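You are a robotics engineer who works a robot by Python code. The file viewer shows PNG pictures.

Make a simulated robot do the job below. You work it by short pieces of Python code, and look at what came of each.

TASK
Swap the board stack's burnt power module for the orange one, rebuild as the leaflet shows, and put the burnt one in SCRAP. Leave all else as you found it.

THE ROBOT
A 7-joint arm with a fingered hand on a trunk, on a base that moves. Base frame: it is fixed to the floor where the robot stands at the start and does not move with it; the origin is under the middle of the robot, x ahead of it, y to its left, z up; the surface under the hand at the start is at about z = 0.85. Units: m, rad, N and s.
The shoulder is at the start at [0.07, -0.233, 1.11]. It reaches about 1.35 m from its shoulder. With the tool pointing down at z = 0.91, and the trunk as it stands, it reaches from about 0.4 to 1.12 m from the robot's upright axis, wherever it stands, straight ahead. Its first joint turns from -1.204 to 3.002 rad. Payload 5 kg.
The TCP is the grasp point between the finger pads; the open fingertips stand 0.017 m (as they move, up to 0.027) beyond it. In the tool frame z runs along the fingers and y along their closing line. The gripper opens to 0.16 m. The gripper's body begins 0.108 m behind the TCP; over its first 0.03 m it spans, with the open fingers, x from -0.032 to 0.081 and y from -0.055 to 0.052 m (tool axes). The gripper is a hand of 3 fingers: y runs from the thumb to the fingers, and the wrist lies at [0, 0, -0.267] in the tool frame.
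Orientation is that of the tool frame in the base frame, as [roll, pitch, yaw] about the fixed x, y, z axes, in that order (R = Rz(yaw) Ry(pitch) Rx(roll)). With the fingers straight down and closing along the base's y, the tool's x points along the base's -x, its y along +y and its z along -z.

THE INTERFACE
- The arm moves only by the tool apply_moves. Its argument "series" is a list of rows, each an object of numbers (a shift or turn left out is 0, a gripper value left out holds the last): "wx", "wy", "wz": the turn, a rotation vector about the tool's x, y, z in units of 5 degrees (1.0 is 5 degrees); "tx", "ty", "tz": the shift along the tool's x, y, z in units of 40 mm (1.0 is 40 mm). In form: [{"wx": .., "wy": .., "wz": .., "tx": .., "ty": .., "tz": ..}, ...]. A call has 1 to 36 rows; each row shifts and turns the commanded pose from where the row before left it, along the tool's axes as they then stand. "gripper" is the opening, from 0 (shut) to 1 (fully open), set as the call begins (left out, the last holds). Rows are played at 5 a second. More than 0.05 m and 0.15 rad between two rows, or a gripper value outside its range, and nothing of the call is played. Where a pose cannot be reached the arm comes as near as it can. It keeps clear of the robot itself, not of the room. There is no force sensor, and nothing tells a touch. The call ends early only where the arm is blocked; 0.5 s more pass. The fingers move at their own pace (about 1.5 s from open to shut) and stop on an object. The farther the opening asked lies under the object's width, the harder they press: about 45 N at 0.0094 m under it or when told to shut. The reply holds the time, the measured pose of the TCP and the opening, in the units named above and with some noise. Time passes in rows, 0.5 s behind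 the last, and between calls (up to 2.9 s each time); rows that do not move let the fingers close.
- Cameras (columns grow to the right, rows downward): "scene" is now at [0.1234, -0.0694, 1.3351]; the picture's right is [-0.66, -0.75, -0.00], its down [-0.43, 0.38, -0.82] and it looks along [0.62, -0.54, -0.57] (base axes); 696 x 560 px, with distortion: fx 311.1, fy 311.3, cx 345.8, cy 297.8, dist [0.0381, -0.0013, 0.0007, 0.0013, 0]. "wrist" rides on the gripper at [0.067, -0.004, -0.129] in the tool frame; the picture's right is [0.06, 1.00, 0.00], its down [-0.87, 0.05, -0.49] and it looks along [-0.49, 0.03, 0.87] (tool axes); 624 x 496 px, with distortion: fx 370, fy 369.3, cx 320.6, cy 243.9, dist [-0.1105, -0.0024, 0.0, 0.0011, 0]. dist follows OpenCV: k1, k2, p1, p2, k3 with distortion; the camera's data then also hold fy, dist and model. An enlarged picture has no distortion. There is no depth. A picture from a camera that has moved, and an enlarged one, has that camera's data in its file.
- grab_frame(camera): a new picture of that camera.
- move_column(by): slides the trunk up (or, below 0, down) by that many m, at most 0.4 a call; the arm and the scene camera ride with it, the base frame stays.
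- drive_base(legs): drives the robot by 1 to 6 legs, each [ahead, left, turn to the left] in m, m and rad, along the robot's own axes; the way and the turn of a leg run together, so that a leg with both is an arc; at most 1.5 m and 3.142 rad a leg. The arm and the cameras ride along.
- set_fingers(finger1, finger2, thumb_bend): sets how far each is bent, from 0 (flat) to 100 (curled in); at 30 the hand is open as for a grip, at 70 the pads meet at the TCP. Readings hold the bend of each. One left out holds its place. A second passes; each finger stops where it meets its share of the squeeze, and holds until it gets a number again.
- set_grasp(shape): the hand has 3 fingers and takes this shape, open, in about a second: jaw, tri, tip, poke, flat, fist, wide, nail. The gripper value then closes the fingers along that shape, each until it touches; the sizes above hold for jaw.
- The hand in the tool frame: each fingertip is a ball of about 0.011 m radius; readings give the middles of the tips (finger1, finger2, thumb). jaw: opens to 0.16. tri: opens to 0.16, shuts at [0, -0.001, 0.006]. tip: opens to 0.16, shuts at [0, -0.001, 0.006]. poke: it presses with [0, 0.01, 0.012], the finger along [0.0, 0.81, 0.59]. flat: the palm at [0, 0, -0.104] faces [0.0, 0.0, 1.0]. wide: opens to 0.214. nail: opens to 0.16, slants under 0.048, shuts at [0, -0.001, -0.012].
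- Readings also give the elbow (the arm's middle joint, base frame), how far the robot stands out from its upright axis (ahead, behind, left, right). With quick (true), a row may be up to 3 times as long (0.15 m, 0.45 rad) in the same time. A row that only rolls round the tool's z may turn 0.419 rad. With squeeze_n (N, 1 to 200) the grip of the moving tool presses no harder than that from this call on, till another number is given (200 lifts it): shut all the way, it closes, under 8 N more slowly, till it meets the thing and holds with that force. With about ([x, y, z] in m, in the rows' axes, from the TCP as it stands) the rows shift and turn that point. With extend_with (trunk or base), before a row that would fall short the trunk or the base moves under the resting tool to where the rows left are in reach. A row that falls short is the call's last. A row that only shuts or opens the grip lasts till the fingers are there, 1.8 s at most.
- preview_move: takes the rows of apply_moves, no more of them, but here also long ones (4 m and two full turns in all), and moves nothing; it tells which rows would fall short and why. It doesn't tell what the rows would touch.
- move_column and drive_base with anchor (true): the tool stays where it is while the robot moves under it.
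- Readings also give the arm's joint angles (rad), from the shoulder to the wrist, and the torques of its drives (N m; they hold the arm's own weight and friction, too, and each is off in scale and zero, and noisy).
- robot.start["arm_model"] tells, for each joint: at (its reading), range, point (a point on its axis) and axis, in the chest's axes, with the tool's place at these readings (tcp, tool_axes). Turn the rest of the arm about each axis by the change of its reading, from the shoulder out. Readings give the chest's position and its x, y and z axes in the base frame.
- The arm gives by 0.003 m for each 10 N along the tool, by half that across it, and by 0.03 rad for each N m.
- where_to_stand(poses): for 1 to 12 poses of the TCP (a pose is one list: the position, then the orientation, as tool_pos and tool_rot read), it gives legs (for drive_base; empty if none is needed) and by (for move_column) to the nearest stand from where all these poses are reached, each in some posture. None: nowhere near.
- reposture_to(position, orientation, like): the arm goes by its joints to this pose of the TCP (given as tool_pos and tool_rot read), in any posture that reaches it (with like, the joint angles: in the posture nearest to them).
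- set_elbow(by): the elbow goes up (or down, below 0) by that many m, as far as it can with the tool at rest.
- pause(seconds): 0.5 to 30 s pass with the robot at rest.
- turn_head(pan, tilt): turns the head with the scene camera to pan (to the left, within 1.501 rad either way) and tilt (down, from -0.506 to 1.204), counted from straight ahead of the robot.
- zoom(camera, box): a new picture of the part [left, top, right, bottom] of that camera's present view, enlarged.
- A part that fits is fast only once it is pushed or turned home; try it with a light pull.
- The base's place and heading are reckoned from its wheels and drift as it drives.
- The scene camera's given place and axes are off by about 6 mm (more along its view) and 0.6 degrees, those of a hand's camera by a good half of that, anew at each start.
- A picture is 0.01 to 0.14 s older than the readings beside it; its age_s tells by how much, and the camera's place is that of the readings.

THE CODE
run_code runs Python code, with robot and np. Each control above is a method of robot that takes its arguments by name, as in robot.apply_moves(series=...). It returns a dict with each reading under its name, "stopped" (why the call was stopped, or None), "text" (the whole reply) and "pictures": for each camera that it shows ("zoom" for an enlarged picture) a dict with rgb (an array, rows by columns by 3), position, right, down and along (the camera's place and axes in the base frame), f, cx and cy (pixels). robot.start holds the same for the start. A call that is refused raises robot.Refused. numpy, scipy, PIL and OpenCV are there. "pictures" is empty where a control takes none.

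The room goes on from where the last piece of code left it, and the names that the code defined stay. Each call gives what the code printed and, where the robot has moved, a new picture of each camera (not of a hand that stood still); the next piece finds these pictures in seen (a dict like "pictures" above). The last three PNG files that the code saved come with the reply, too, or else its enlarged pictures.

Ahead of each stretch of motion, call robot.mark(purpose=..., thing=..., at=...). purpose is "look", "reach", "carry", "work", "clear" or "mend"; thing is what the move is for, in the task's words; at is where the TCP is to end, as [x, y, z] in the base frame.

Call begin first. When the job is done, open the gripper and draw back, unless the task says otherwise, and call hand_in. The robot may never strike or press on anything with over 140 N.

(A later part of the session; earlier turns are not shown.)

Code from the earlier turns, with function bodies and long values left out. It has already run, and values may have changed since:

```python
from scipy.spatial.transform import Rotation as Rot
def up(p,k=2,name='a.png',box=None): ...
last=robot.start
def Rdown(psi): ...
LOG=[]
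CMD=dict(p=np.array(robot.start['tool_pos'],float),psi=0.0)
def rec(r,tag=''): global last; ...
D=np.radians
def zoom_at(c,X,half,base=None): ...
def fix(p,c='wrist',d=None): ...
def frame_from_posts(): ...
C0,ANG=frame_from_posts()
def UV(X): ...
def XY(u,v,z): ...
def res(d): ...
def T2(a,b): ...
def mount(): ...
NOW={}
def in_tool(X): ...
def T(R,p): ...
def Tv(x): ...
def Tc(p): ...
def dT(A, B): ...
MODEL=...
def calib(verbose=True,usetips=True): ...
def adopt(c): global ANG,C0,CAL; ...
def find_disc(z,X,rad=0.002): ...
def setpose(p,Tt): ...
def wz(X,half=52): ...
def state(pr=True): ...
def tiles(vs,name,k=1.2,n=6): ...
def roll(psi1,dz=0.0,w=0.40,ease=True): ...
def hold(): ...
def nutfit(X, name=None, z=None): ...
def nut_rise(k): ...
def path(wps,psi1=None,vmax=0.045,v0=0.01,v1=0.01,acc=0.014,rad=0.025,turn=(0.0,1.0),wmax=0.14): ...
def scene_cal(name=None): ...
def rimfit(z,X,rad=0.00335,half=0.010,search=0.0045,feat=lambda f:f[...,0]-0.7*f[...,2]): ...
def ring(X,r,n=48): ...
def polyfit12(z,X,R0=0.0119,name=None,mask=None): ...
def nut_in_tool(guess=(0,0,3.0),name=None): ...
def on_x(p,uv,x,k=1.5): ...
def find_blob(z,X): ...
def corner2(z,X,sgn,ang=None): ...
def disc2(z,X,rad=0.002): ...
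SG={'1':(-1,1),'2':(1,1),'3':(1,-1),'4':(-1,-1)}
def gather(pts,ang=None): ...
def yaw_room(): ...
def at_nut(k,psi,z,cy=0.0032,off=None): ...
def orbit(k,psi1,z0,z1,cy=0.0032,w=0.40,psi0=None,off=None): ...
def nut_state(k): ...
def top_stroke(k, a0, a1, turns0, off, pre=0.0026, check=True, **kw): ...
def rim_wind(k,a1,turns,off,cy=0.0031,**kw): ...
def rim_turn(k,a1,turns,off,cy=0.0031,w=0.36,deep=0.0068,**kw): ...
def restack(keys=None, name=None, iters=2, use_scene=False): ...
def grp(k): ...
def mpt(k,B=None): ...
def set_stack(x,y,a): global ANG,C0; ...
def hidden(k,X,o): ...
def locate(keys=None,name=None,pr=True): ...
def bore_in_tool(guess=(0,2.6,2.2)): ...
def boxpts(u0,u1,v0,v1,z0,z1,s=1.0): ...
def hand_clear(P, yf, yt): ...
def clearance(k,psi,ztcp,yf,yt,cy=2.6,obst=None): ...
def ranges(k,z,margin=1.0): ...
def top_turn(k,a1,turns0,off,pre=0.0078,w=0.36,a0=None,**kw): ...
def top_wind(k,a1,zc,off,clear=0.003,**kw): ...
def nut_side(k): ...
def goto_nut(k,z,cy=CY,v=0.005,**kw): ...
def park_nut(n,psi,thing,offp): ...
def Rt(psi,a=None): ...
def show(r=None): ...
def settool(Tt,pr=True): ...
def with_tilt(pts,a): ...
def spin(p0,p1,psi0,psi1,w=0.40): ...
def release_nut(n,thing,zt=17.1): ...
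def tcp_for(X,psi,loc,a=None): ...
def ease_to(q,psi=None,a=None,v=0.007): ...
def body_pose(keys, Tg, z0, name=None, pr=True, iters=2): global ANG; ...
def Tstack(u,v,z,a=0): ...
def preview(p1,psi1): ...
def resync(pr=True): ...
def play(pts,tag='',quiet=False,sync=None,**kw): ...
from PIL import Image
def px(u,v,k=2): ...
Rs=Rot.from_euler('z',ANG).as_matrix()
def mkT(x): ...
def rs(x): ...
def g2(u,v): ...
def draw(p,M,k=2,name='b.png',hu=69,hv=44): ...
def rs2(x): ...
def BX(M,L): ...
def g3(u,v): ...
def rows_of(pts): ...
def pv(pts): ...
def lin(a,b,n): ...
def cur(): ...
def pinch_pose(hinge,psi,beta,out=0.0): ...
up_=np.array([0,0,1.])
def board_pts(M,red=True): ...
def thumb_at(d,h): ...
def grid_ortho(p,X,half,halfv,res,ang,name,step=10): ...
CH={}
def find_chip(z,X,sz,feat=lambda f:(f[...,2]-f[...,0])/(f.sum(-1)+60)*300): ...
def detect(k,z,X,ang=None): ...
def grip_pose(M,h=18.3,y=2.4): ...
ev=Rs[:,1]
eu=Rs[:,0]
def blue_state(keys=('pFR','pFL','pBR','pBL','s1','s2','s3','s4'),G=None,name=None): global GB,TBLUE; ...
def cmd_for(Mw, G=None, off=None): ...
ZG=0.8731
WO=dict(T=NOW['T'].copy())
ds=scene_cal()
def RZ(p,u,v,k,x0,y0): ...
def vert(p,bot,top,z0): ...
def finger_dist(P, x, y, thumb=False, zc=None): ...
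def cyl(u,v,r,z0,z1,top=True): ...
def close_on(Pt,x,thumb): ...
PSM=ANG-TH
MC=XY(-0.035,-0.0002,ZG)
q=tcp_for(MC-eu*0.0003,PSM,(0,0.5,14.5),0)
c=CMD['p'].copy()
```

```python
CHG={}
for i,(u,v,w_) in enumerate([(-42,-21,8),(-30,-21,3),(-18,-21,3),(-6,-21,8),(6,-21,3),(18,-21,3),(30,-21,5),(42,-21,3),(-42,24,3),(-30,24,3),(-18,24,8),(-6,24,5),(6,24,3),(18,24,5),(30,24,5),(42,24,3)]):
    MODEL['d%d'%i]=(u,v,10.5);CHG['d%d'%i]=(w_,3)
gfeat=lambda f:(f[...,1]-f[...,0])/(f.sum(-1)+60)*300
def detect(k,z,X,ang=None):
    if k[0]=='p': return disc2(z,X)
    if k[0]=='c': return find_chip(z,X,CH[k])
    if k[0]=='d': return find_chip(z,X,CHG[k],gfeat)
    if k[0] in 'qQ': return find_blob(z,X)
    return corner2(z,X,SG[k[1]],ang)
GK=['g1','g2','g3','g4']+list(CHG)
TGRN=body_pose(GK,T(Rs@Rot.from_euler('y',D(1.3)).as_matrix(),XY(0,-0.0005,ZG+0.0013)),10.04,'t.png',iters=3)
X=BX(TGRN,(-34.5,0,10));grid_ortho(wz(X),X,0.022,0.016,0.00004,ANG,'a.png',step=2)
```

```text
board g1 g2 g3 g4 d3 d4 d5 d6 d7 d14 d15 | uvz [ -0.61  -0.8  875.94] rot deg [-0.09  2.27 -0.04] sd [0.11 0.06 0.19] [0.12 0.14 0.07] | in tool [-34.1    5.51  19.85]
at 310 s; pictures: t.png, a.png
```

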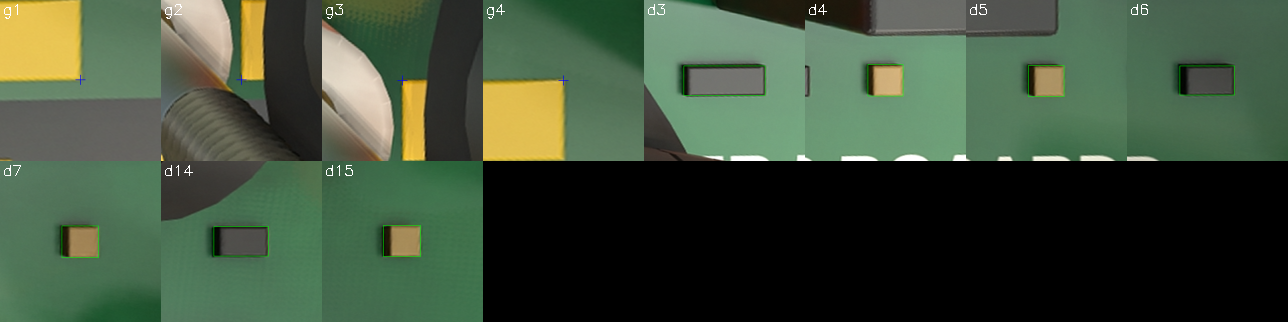

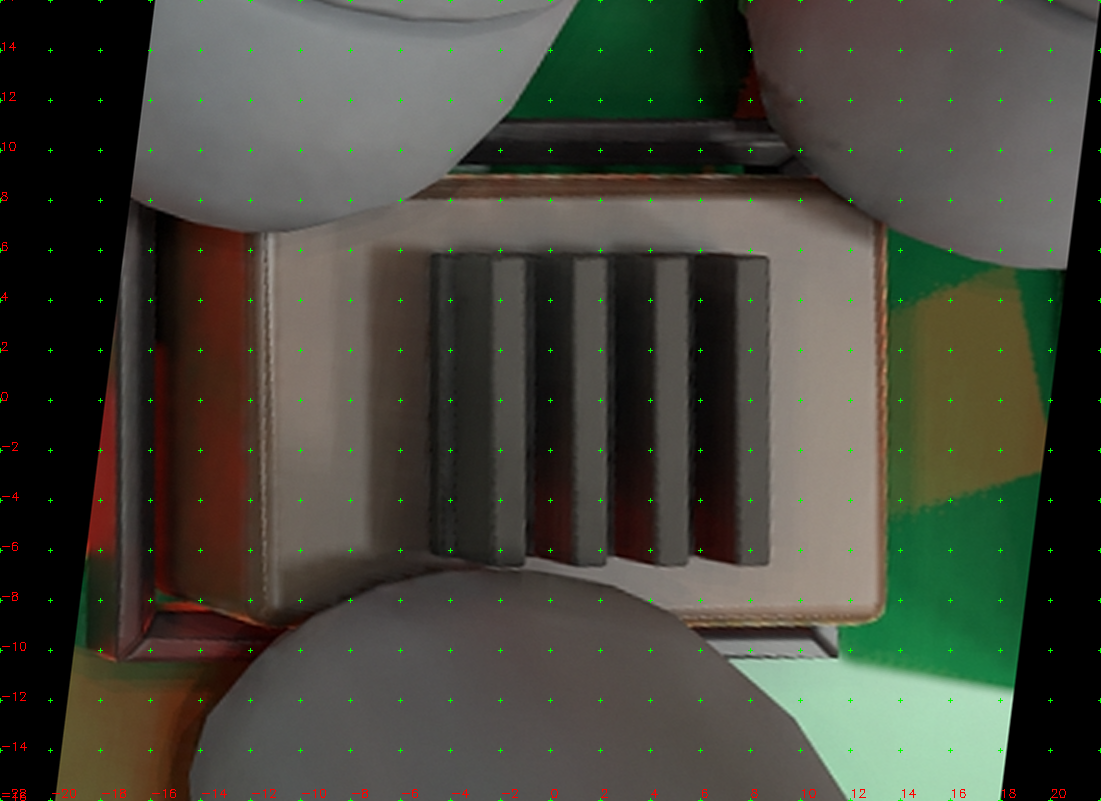

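```python
CMD['roll']=0.0
def Rt(psi,a=None,b=None):
    a=CMD['tilt'] if a is None else a;b=CMD['roll'] if b is None else b
    return Rdown(psi)@Rot.from_rotvec([0,b,0]).as_matrix()@Rot.from_rotvec([a,0,0]).as_matrix()
def full(pts):
    a,b=CMD['tilt'],CMD['roll'];out=[]
    for e in pts:
        a=e[2] if len(e)>2 else a;b=e[3] if len(e)>3 else b;out.append((np.array(e[0],float),e[1],a,b))
    return out
def rows_of(pts,p=None,R=None):
    rows=[];p=CMD['p'].copy() if p is None else p;R=Rt(CMD['psi']) if R is None else R
    for e in full(pts):
        R1=Rt(*e[1:]);t=R.T@(e[0]-p)/0.04;w=Rot.from_matrix(R.T@R1).as_rotvec()/np.radians(5)
        rows.append({k:float(v) for k,v in zip(['tx','ty','tz','wx','wy','wz'],[*t,*w]) if abs(v)>1e-7} or dict(tx=0.0));p=e[0];R=R1
    return rows
def play(pts,tag='',quiet=False,sync=None,**kw):
    pts=full(pts)
    for i in range(0,len(pts),36):
        part=pts[i:i+36];p=CMD['p'].copy();R=Rt(CMD['psi'])
        if (sync if sync is not None else np.linalg.norm(part[0][0]-p)>0.002) and np.linalg.norm(Rot.from_matrix(R.T@Rt(*part[0][1:])).as_rotvec())<0.12:
            p2,R2=resync(False)
            if np.linalg.norm(p2-p)>0.0012 or np.linalg.norm(Rot.from_matrix(R2@R.T).as_rotvec())>0.0015:
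                print('  resync',((p2-p)*1000).round(1),(Rot.from_matrix(R2@R.T).as_rotvec()*1000).round(1));p,R=p2,R2
        rows=rows_of(part,p,R)
        pv_=robot.preview_move(series=rows)['text']
        if not pv_.startswith('every row'): print(pv_);raise RuntimeError('out of reach; nothing moved')
        r=robot.apply_moves(series=rows,**kw);e=part[-1]
        CMD.update(p=e[0].copy(),psi=e[1],tilt=e[2],roll=e[3]);rec(r,tag);LOG[-1].update(tilt=e[2],roll=e[3])
        if r['stopped'] or 'out of reach' in r['text']: print('STOPPED',r['text']);raise RuntimeError('stopped')
    if not quiet: show(r)
    return r
def cur(): return (CMD['p'].copy(),CMD['psi'],CMD['tilt'],CMD['roll'])
def lin(a,b,n):
    a,b=full([a])[0],full([b])[0];return [tuple(x+(y-x)*f for x,y in zip(a,b)) for f in np.arange(1,n+1)/n]
PIV=np.array([-0.0215,0.0175,0.0185])
cp=LOG[-4]['cmd'][0].copy();print(LOG[-4]['tag'],cp)
pw=cp-up_*0.0005+Rt(PSM,0,0)@PIV
def lever(b,dz=0): return (pw+up_*dz-Rt(PSM,0,b)@PIV,PSM,0,b)
robot.mark(purpose='work',thing='burnt power module: lever it out',at=lever(D(5))[0].tolist())
play(lin(cur(),lever(0),4)+[lever(D(b)) for b in (1,2,3,4,5)],'burnt: lever 1',sync=False);state();locate(['pFR','pFL','pBR','pBL','s1','s2','s3','s4'])
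print(last['joint torques'])
TGRN=body_pose(GK,T(Rs,XY(0,-0.0005,ZG)),10.04,iters=3)
X=BX(TGRN,(-34,0,10));grid_ortho(wz(X,60),X,0.022,0.016,0.00004,ANG,'a.png',step=2);up(fix(zoom_at('scene',MC+up_*0.015,58),d=ds),2,'b.png')
```

```text
burnt: touch [ 0.6457 -0.4143  0.8862]
t 311.8 cmd [ 0.6451 -0.4159  0.8875] -109.7 w 0.0134 tips [[15.0, 13.3, 5.5], [-14.6, 16.8, 5.7], [0.2, -19.7, 5.4]] j [-0.574, 2.217, 0.52, 2.073, -1.079, 0.401, 2.873]
  TCP [ 0.6461 -0.4151  0.8922] off [ 1.   0.8  4.8 -1.5 -3.2  3.7]
  feats pFR pFL s1 s2 s4 (0 dropped) max 0.03 shift [ 0.0751 -0.6378 -0.1668 -0.8648 -0.3866 -1.1162] {'r': [-0.6, -0.8, 0.2], 'b': [-0.3, -0.3, 1.7], 'g': [0.1, -0.2, 2.7]}
  TCP [ 0.6462 -0.4158  0.8921] off [ 1.   0.1  4.6 -2.3 -3.6  2.5]
[25.66, 21.37, 9.68, -1.93, -0.41, 0.33, 0.19]
  board g1 g4 d3 d4 d5 d6 d7 d14 d15 | uvz [ -0.6   -0.79 873.46] rot deg [0.18 0.13 0.04] sd [0.15 0.07 0.26] [0.14 0.19 0.08] | in tool [-34.55   4.87  15.7 ]
at 312 s; pictures: scene, wrist, a.png, b.png
```

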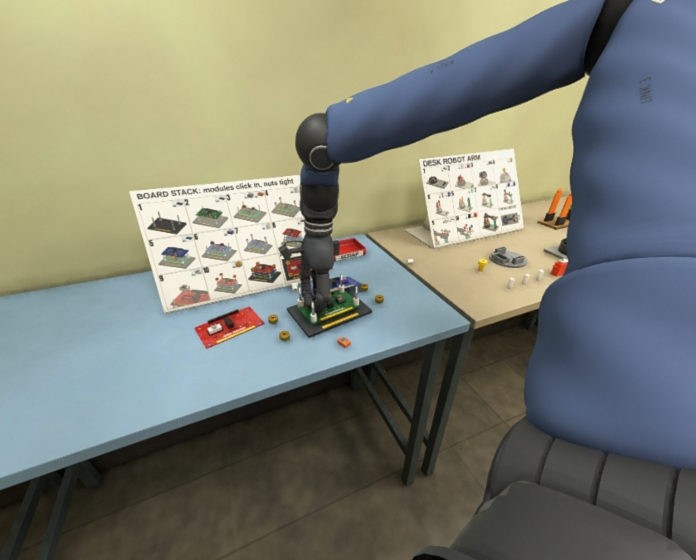

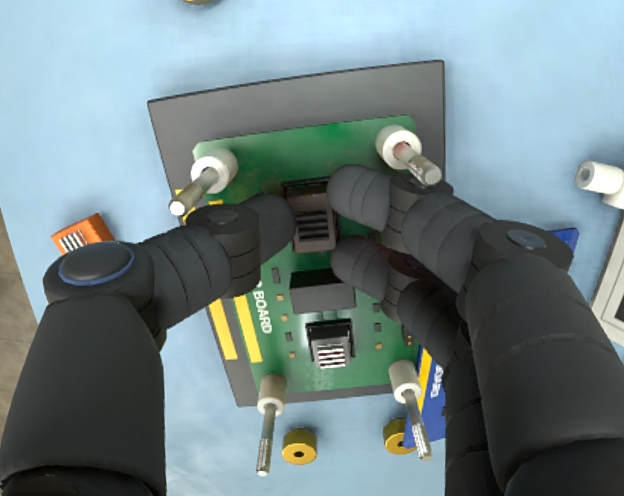

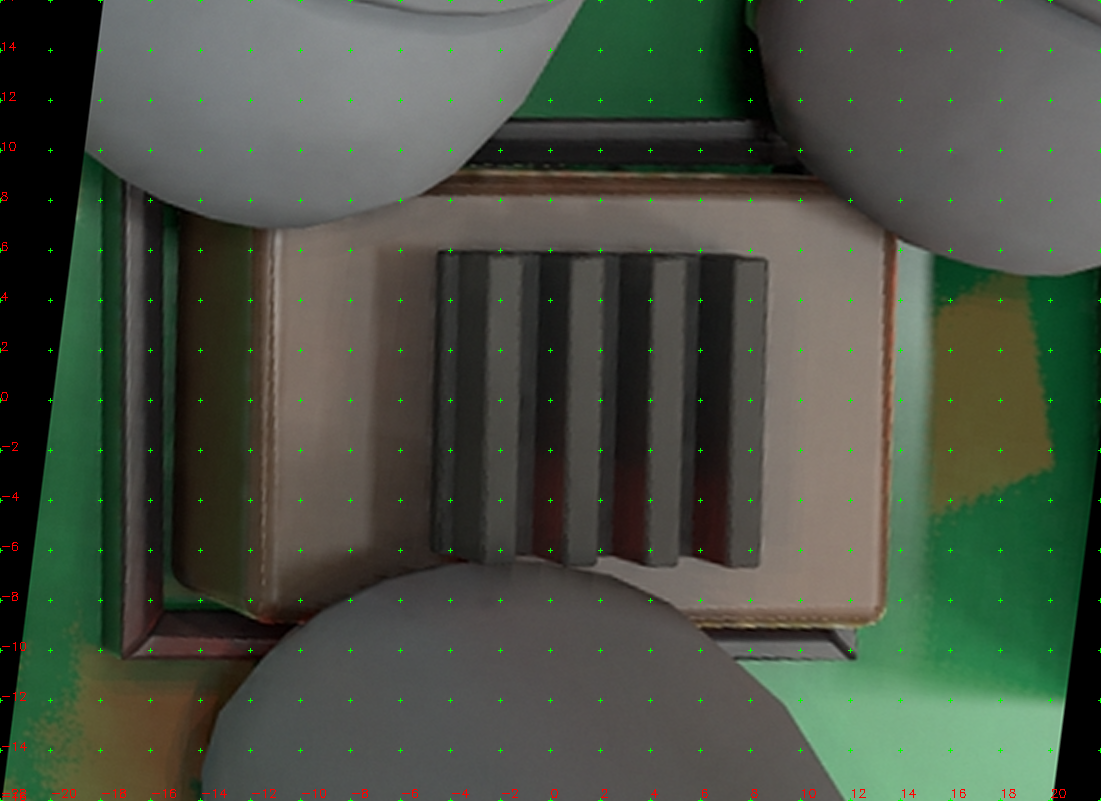

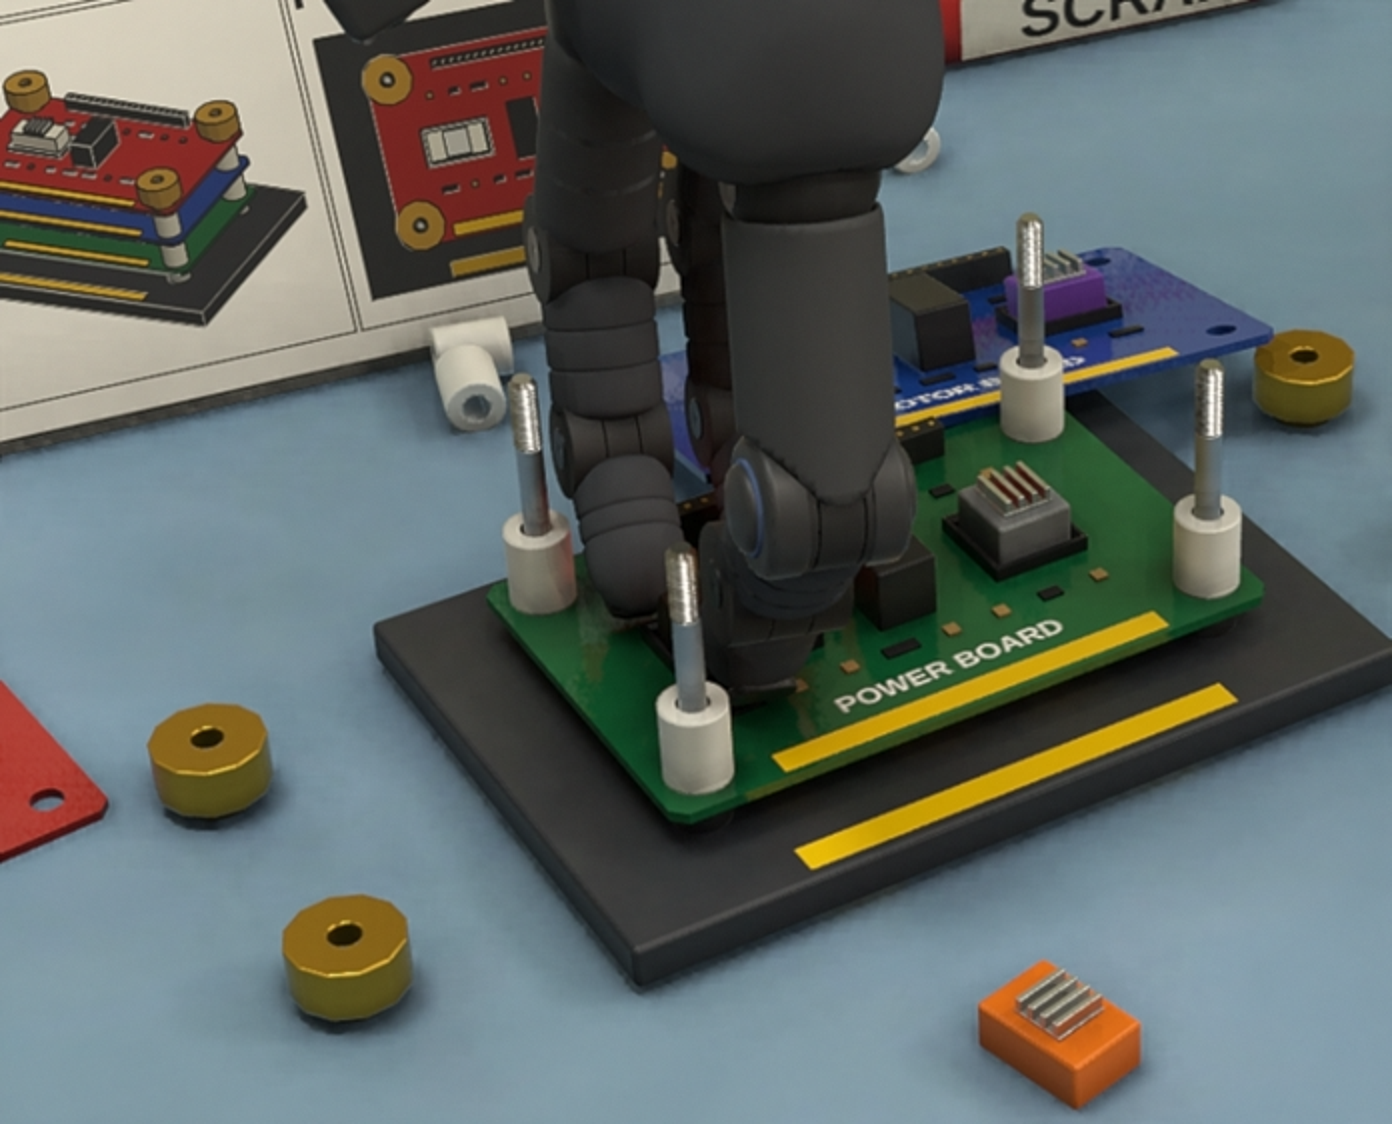

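```python
play([lever(D(b)) for b in (6,7,8,9)],'burnt: lever 2',sync=False,quiet=True);state(False);locate(['pFR','pFL','pBR','pBL','s1','s2','s3','s4'],pr=False)
X=BX(TGRN,(-34,0,10));a=grid_ortho(wz(X,60),X,0.022,0.016,0.00005,ANG,'a.png',step=2)
play([lever(D(9),dz) for dz in (0.002,0.004,0.006,0.008,0.010)],'burnt: lift',sync=False);state();locate(['pFR','pFL','pBR','pBL','s1','s2','s3','s4'])
TGRN=body_pose(GK,T(Rs,XY(0,-0.0005,ZG)),10.04,iters=3)
up(wz(MC+up_*0.015,110),2,'b.png');up(fix(zoom_at('scene',MC+up_*0.015,58),d=ds),2,'c.png')
```

```text
t 314.1 cmd [ 0.6446 -0.4173  0.8988] -109.7 w 0.0063 tips [[14.9, 6.8, 4.7], [-14.7, 12.1, 6.0], [-0.1, -13.8, 2.6]] j [-0.545, 2.166, 0.515, 2.068, -1.066, 0.428, 2.848]
  TCP [ 0.6466 -0.4193  0.8997] off [ 2.  -2.   0.9 -1.5  4.1  1.5]
  feats pFR pFL pBL s1 s4 (0 dropped) max 0.04 shift [-1.1608  0.9714  0.1331 -0.4748 -0.1379  0.0837] {'r': [-0.6, -0.8, 0.2], 'b': [-0.3, -0.3, 1.7], 'g': [0.1, -0.2, 2.7]}
  TCP [ 0.6455 -0.4183  0.8998] off [ 0.8 -1.1  1.  -2.   3.9  1.5]
  board g1 g2 g3 g4 d4 d5 d6 d7 d14 d15 | uvz [  0.55  -0.76 873.33] rot deg [-0.02  0.13 -0.03] sd [0.07 0.07 0.21] [0.17 0.22 0.08] | in tool [-35.22   5.09  21.35]
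at 314 s; pictures: scene, wrist, a.png, b.png, c.png
```

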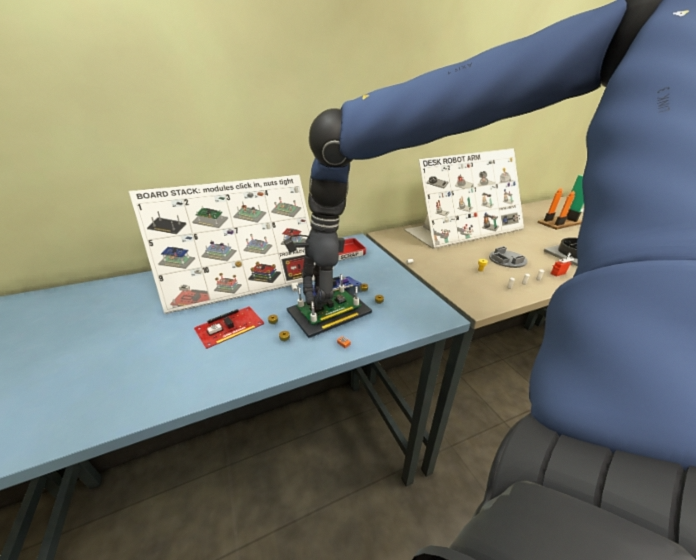

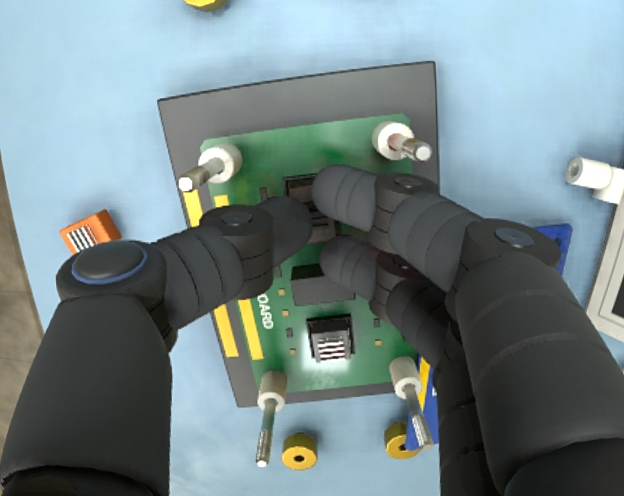

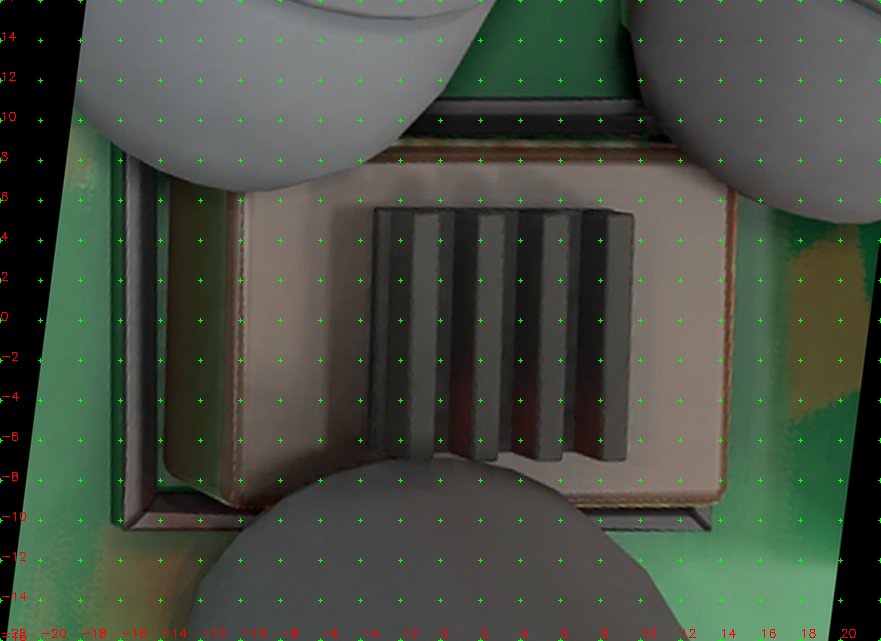

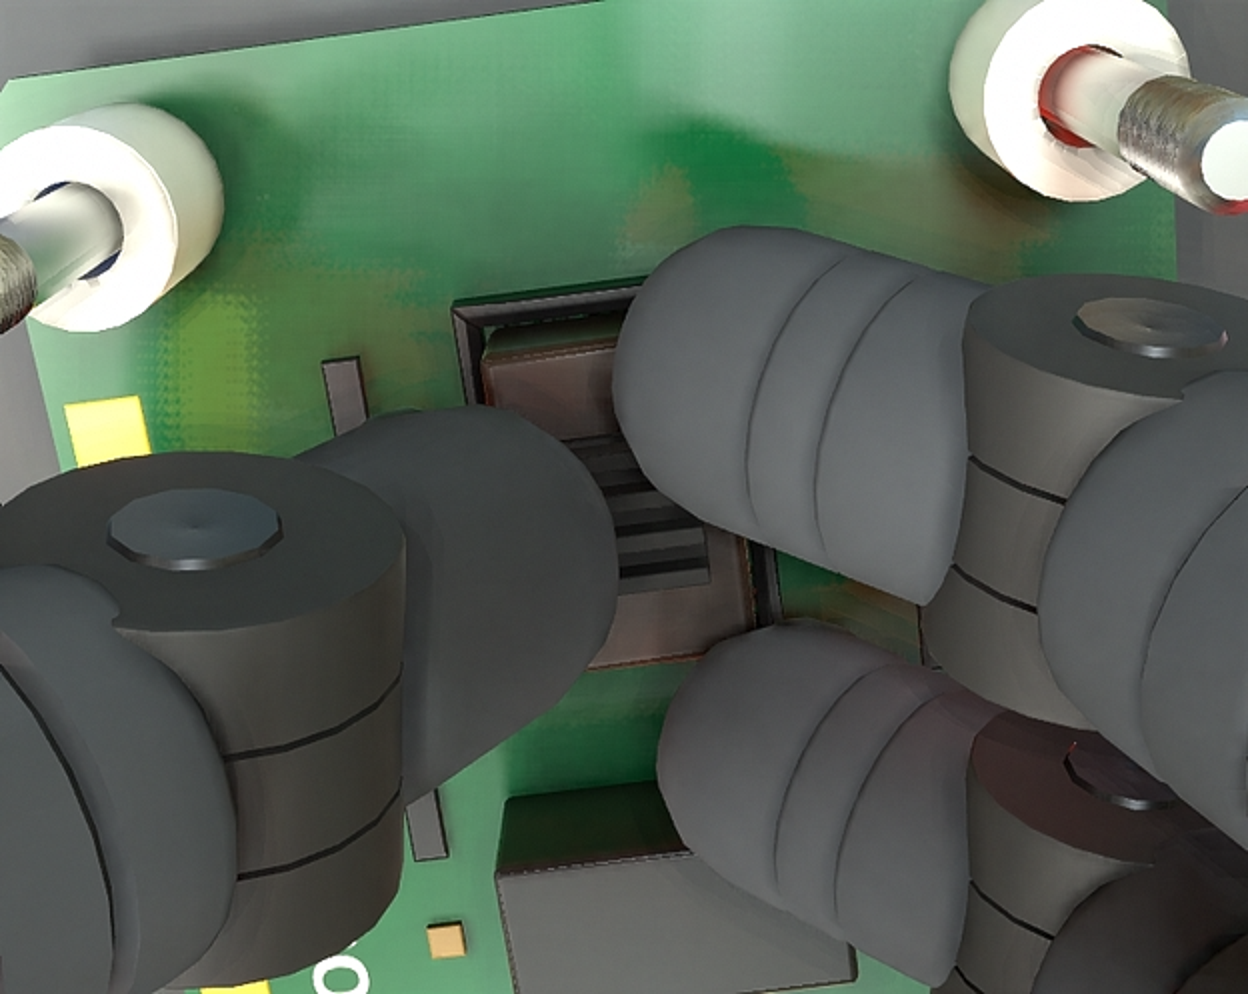

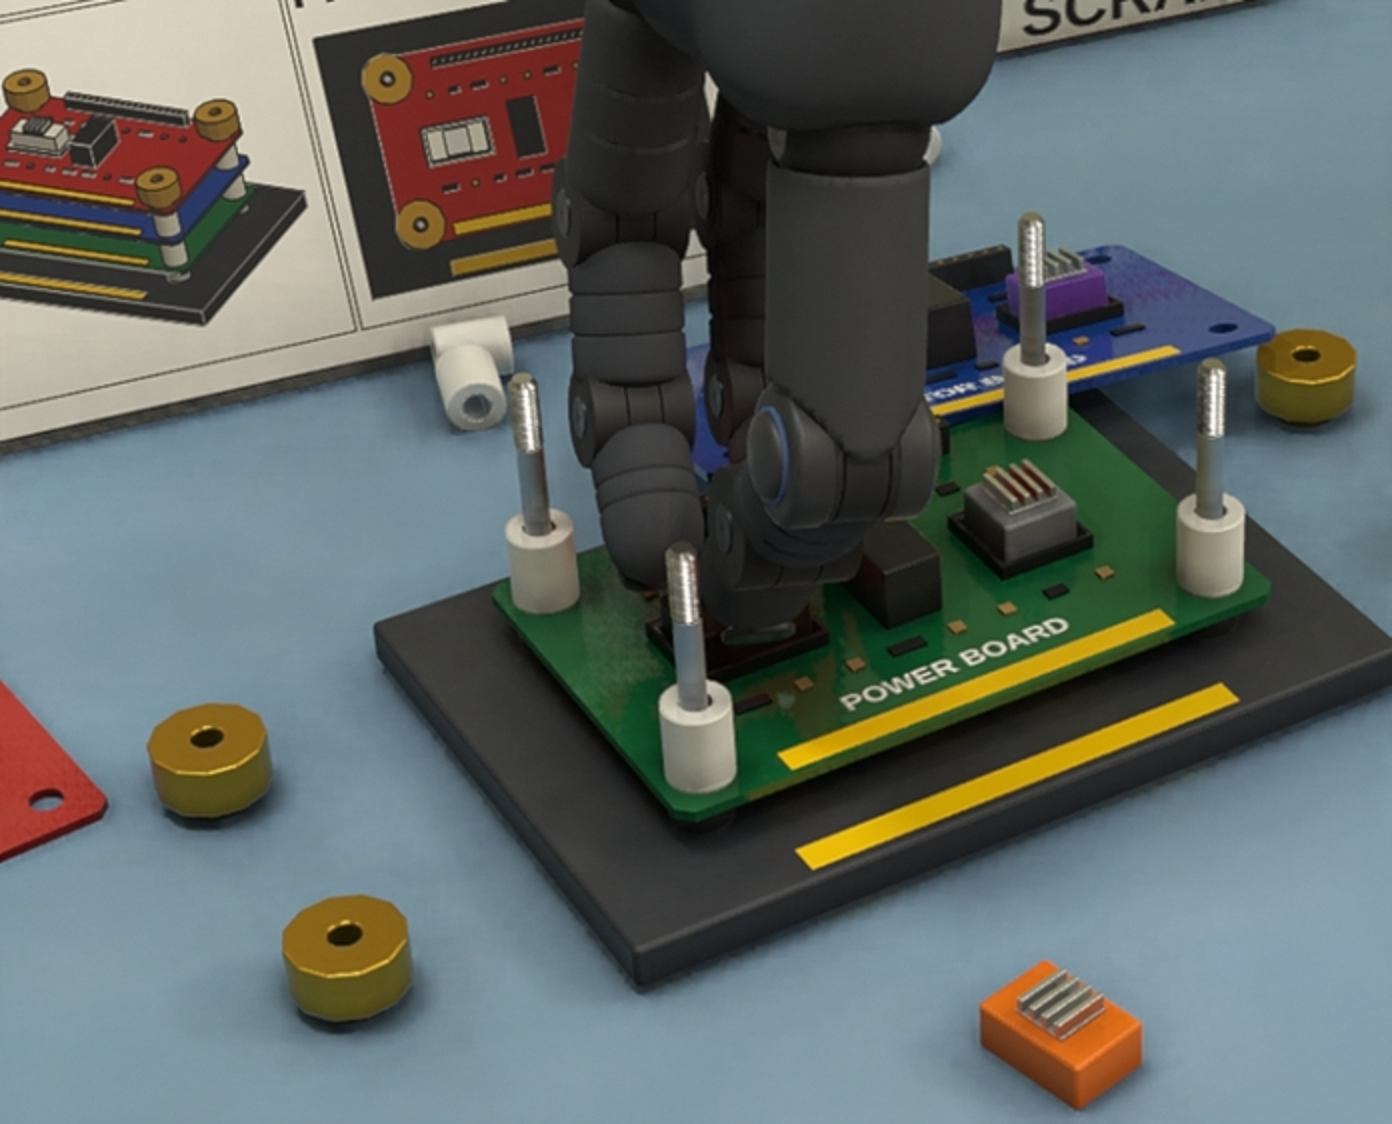

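```python
X=BX(TGRN,(-34,0,10));z=wz(X,60)
a=grid_ortho(z,X,0.020,0.014,0.00005,ANG,None,step=2)
X=BX(TGRN,(-34,0,3.6));b=grid_ortho(z,X,0.020,0.014,0.00005,ANG,None,step=2)
T0_=T(Rs@Rot.from_euler('z',0.002).as_matrix(),XY(-0.0001,-0.0002,0.8733))
c=grid_ortho(WO['burnt'],BX(T0_,(-34,0,10)),0.020,0.014,0.00005,ANG,None,step=2);d=grid_ortho(WO['burnt'],BX(T0_,(-34,0,3.6)),0.020,0.014,0.00005,ANG,None,step=2)
Image.fromarray((255*(np.vstack([np.hstack([a,b]),np.hstack([c,d])])/255.)**0.7).astype(np.uint8)).save('a.png')
for l in LOG[-8:]: print(l['tag'],l['r']['joint torques'],l['r']['grip_width'],(np.array(l['r']['fingertips'])*1000).round(1).tolist())
```

```text
burnt: down [33.27, 20.41, 13.19, -4.78, -0.06, 0.06, -0.15] 0.0253 [[15.2, 23.1, 5.9], [-14.7, 23.1, 5.7], [-0.4, -24.7, 5.1]]
burnt: touch [26.84, 18.5, 8.61, -4.27, -0.52, -0.95, 0.03] 0.0264 [[15.2, 23.1, 5.9], [-14.7, 23.1, 5.7], [-0.4, -24.7, 5.1]]
burnt: ease [29.67, 20.46, 10.92, -3.54, 0.19, -0.7, 0.09] 0.0254 [[15.4, 22.2, 6.9], [-15.4, 21.5, 5.3], [-0.4, -24.7, 5.1]]
burnt: close [28.95, 20.71, 9.55, -4.76, 0.32, -0.44, 0.07] 0.013 [[15.1, 14.7, 6.1], [-15.1, 19.1, 7.0], [0.1, -20.6, 5.0]]
burnt: pull [33.26, 20.86, 14.76, -5.37, 0.01, 0.27, 0.1] 0.0133 [[15.0, 13.3, 5.5], [-14.6, 16.8, 5.7], [0.2, -19.7, 5.4]]
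burnt: lever 1 [25.66, 21.37, 9.68, -1.93, -0.41, 0.33, 0.19] 0.0134 [[15.0, 13.3, 5.5], [-14.6, 16.8, 5.7], [0.2, -19.7, 5.4]]
burnt: lever 2 [25.69, 25.67, 9.42, -1.23, -0.75, 0.28, 0.25] 0.0134 [[14.9, 12.1, 6.2], [-14.6, 16.8, 5.7], [0.2, -19.7, 5.4]]
burnt: lift [30.04, 23.91, 13.98, -5.26, 0.69, 0.03, 0.14] 0.0063 [[14.9, 6.8, 4.7], [-14.7, 12.1, 6.0], [-0.1, -13.8, 2.6]]
at 314 s; pictures: a.png
```

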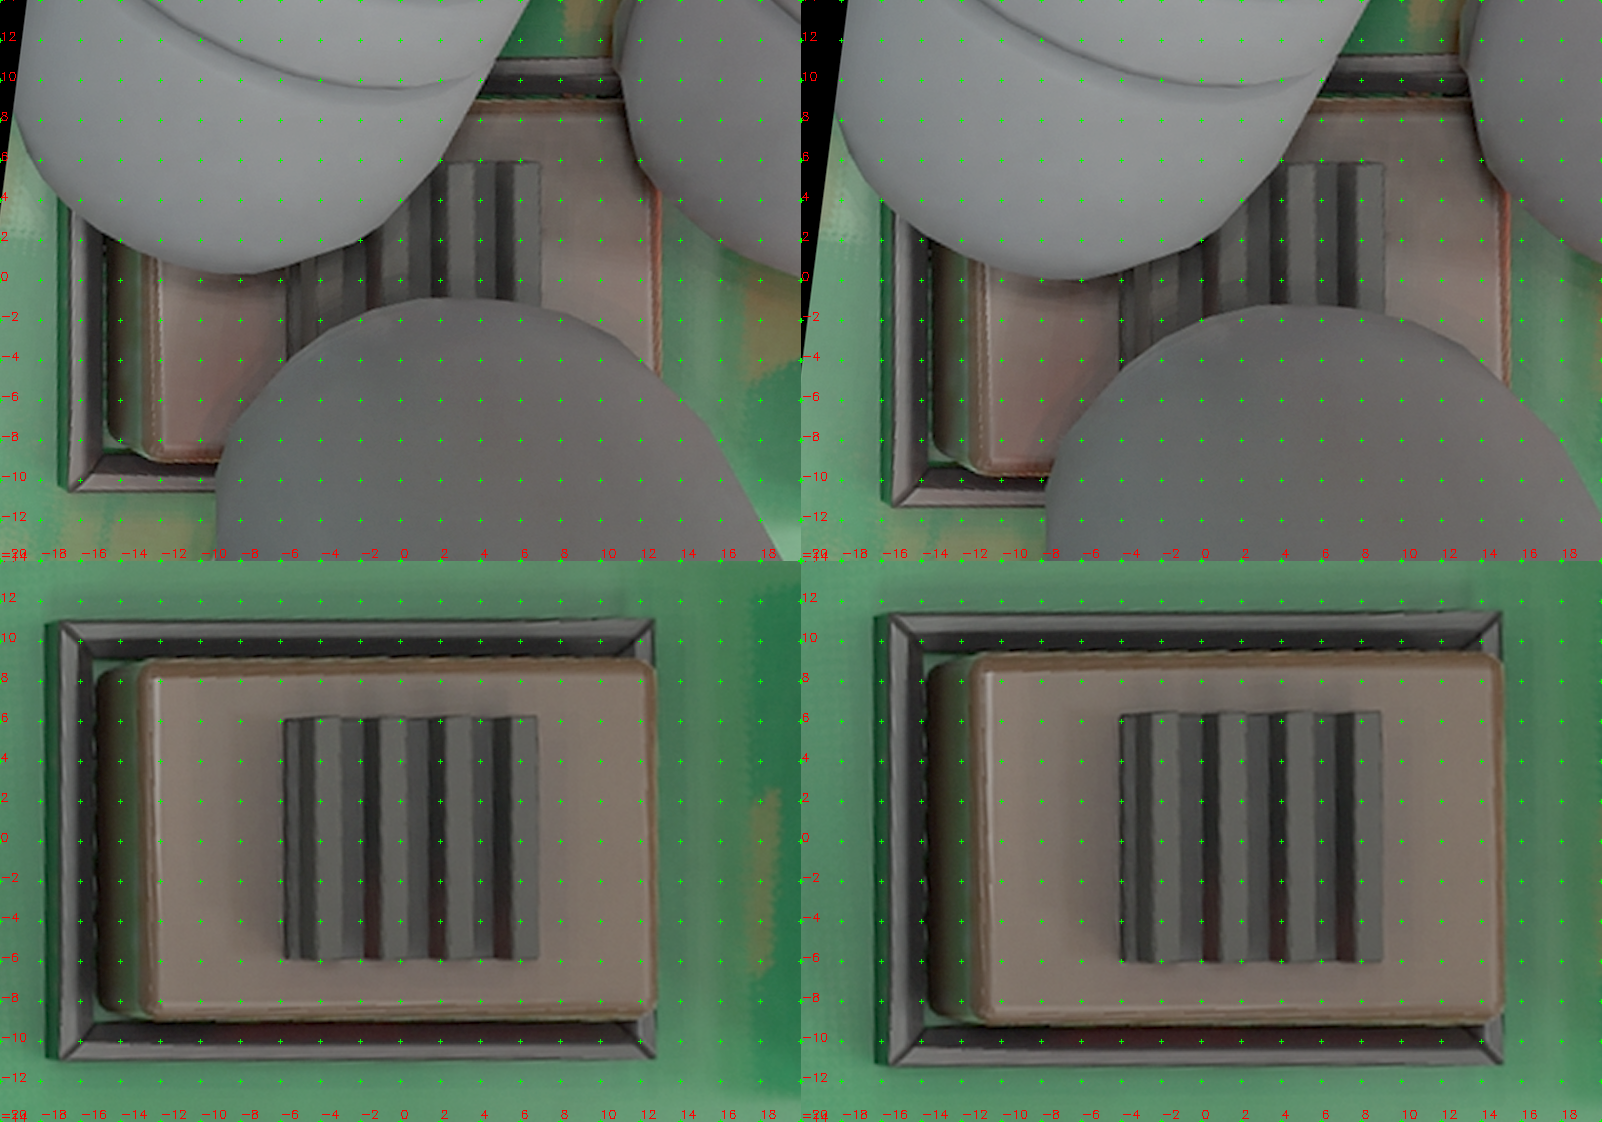

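```python
PS8=['pFR','pFL','pBR','pBL','s1','s2','s3','s4']
MC=BX(TGRN,(-34,0,0));MC[2]=ZG+0.0002
robot.mark(purpose='mend',thing='burnt power module: grip again',at=(MC+up_*0.0175).tolist())
off=np.array([-0.0003,0.0001,0.0014])
q=tcp_for(MC-eu*0.0008,PSM,(0,0.3,0),0)
c=cur()
pts=[(c[0]+up_*0.001,*c[1:])]*2+lin((c[0]+up_*0.001,*c[1:]),(q+up_*0.026-off,PSM,0,0),4)+lin((q+up_*0.026-off,PSM,0,0),(q+up_*0.013-off-ev*0.0006,PSM,0,0),5)
play(pts,'burnt: regrip',sync=False,gripper=0.0255/0.16,squeeze_n=30);state();locate(PS8)
TGRN=body_pose(GK,TGRN,10.04);print(in_tool(BX(TGRN,(-34,0,0))),last['joint torques'])
up(wz(MC+up_*0.012,110),1.5,'a.png')
```

```text
t 316.8 cmd [ 0.6443 -0.4152  0.8849] -109.7 w 0.0261 tips [[14.3, 23.2, 6.3], [-14.9, 22.7, 5.7], [0.0, -23.8, 5.5]] j [-0.593, 2.286, 0.518, 2.068, -1.105, 0.401, 2.899]
  TCP [ 0.6451 -0.4158  0.8903] off [ 0.8 -0.5  5.4  2.6  0.9  1.5]
  feats pFR pFL s1 s2 s3 s4 (0 dropped) max 0.03 shift [ 0.2349  0.8847  0.5437 -0.8185 -0.117  -0.4539] {'r': [-0.6, -0.8, 0.2], 'b': [-0.3, -0.3, 1.7], 'g': [0.1, -0.2, 2.7]}
  TCP [ 0.6453 -0.4149  0.8909] off [1.  0.3 6.  1.8 0.8 1.1]
  board g1 g4 d2 d3 d4 d5 d6 d7 d13 d14 d15 | uvz [  0.62  -0.69 873.4 ] rot deg [ 0.06  0.14 -0.02] sd [0.13 0.05 0.2 ] [0.11 0.14 0.07] | in tool [-34.8    6.43  17.41]
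[-1.4161 -0.0124 17.3911] [25.31, 18.35, 6.82, -3.67, -0.44, -0.23, -0.08]
at 317 s; pictures: scene, wrist, a.png
```

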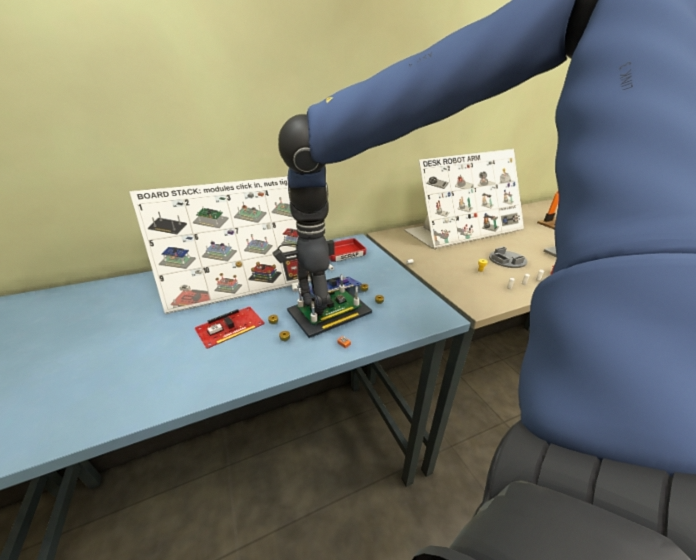

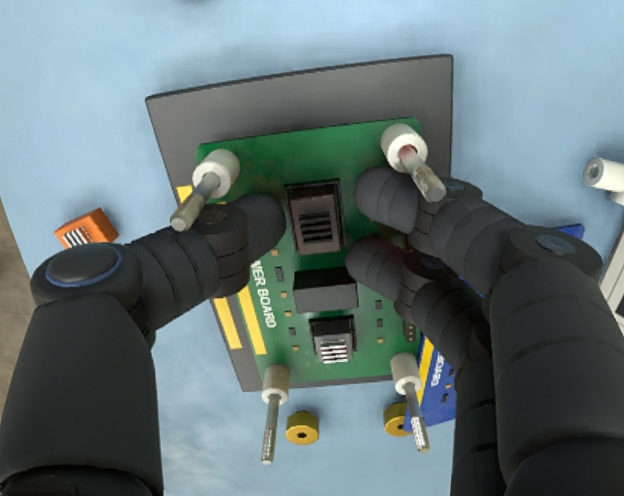

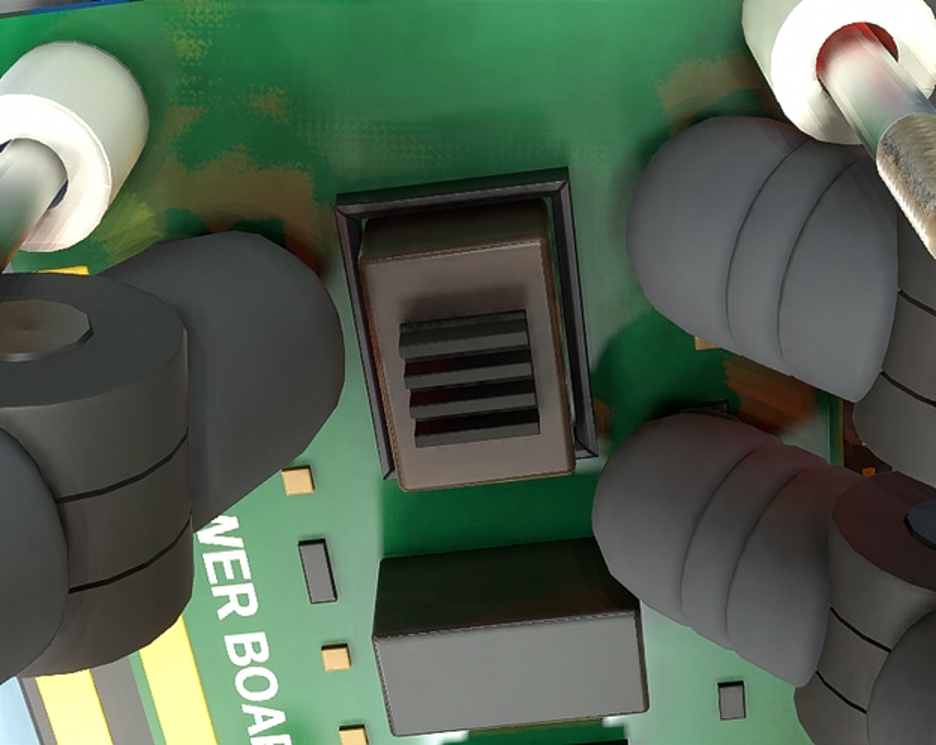

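```python
def modview(k=0.00006):
    state(False);locate(PS8,pr=False);X=BX(TGRN,(-34,0,10))
    im=grid_ortho(wz(X,60),X,0.022,0.016,k,ANG,None,step=2);return (255*(im/255.)**0.7).astype(np.uint8)
robot.mark(purpose='work',thing='burnt power module: lever it out',at=(NOW['p']+up_*0.008).tolist())
V=[]
play(hold(),'burnt: close 30',gripper=0.0,squeeze_n=30);V.append(modview());print(in_tool(BX(TGRN,(-34,0,0))))
PIV=np.array([-0.0215,0.0175,0.007]);pw=CMD['p']+Rt(PSM,0,0)@PIV
play([lever(D(b)) for b in (2,4,6)],'burnt: lever 3',sync=False);V.append(modview());print(in_tool(BX(TGRN,(-34,0,0))),last['joint torques'])
play([lever(D(6),dz) for dz in (0.003,0.006,0.009,0.012)],'burnt: lift 2',sync=False,squeeze_n=8);V.append(modview());print(in_tool(BX(TGRN,(-34,0,0))))
TG2=body_pose(GK,TGRN,10.04,iters=3)
tiles(V,'a.png',1.0,2);up(fix(zoom_at('scene',MC+up_*0.015,58),d=ds),2,'c.png')
```

```text
t 317.5 cmd [ 0.6443 -0.4152  0.8849] -109.7 w 0.0163 tips [[15.1, 16.2, 6.3], [-15.5, 19.8, 6.4], [0.4, -20.6, 4.8]] j [-0.595, 2.288, 0.518, 2.066, -1.105, 0.407, 2.896]
[-1.0406  0.2933 17.664 ]
t 318.7 cmd [ 0.644  -0.416   0.8871] -109.7 w 0.0158 tips [[14.7, 14.3, 5.6], [-15.0, 18.2, 4.4], [-0.7, -18.7, 4.2]] j [-0.567, 2.21, 0.513, 2.077, -1.072, 0.403, 2.873]
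[-1.5293  0.0598 17.8183] [26.34, 21.14, 9.86, -3.39, 0.44, 0.3, 0.19]
t 320.0 cmd [ 0.644  -0.416   0.8991] -109.7 w 0.0115 tips [[14.7, 11.0, 4.5], [-14.9, 14.5, 5.5], [-0.3, -14.6, 2.1]] j [-0.557, 2.197, 0.525, 2.073, -1.087, 0.421, 2.866]
[-1.8737  0.7925 26.0137]
  board g1 g2 g3 g4 d4 d5 d6 d7 d15 | uvz [  0.8   -0.82 873.22] rot deg [ 0.04  0.03 -0.03] sd [0.1  0.08 0.25] [0.17 0.23 0.09] | in tool [-35.27   7.22  22.63]
at 320 s; pictures: scene, wrist, a.png, c.png
```

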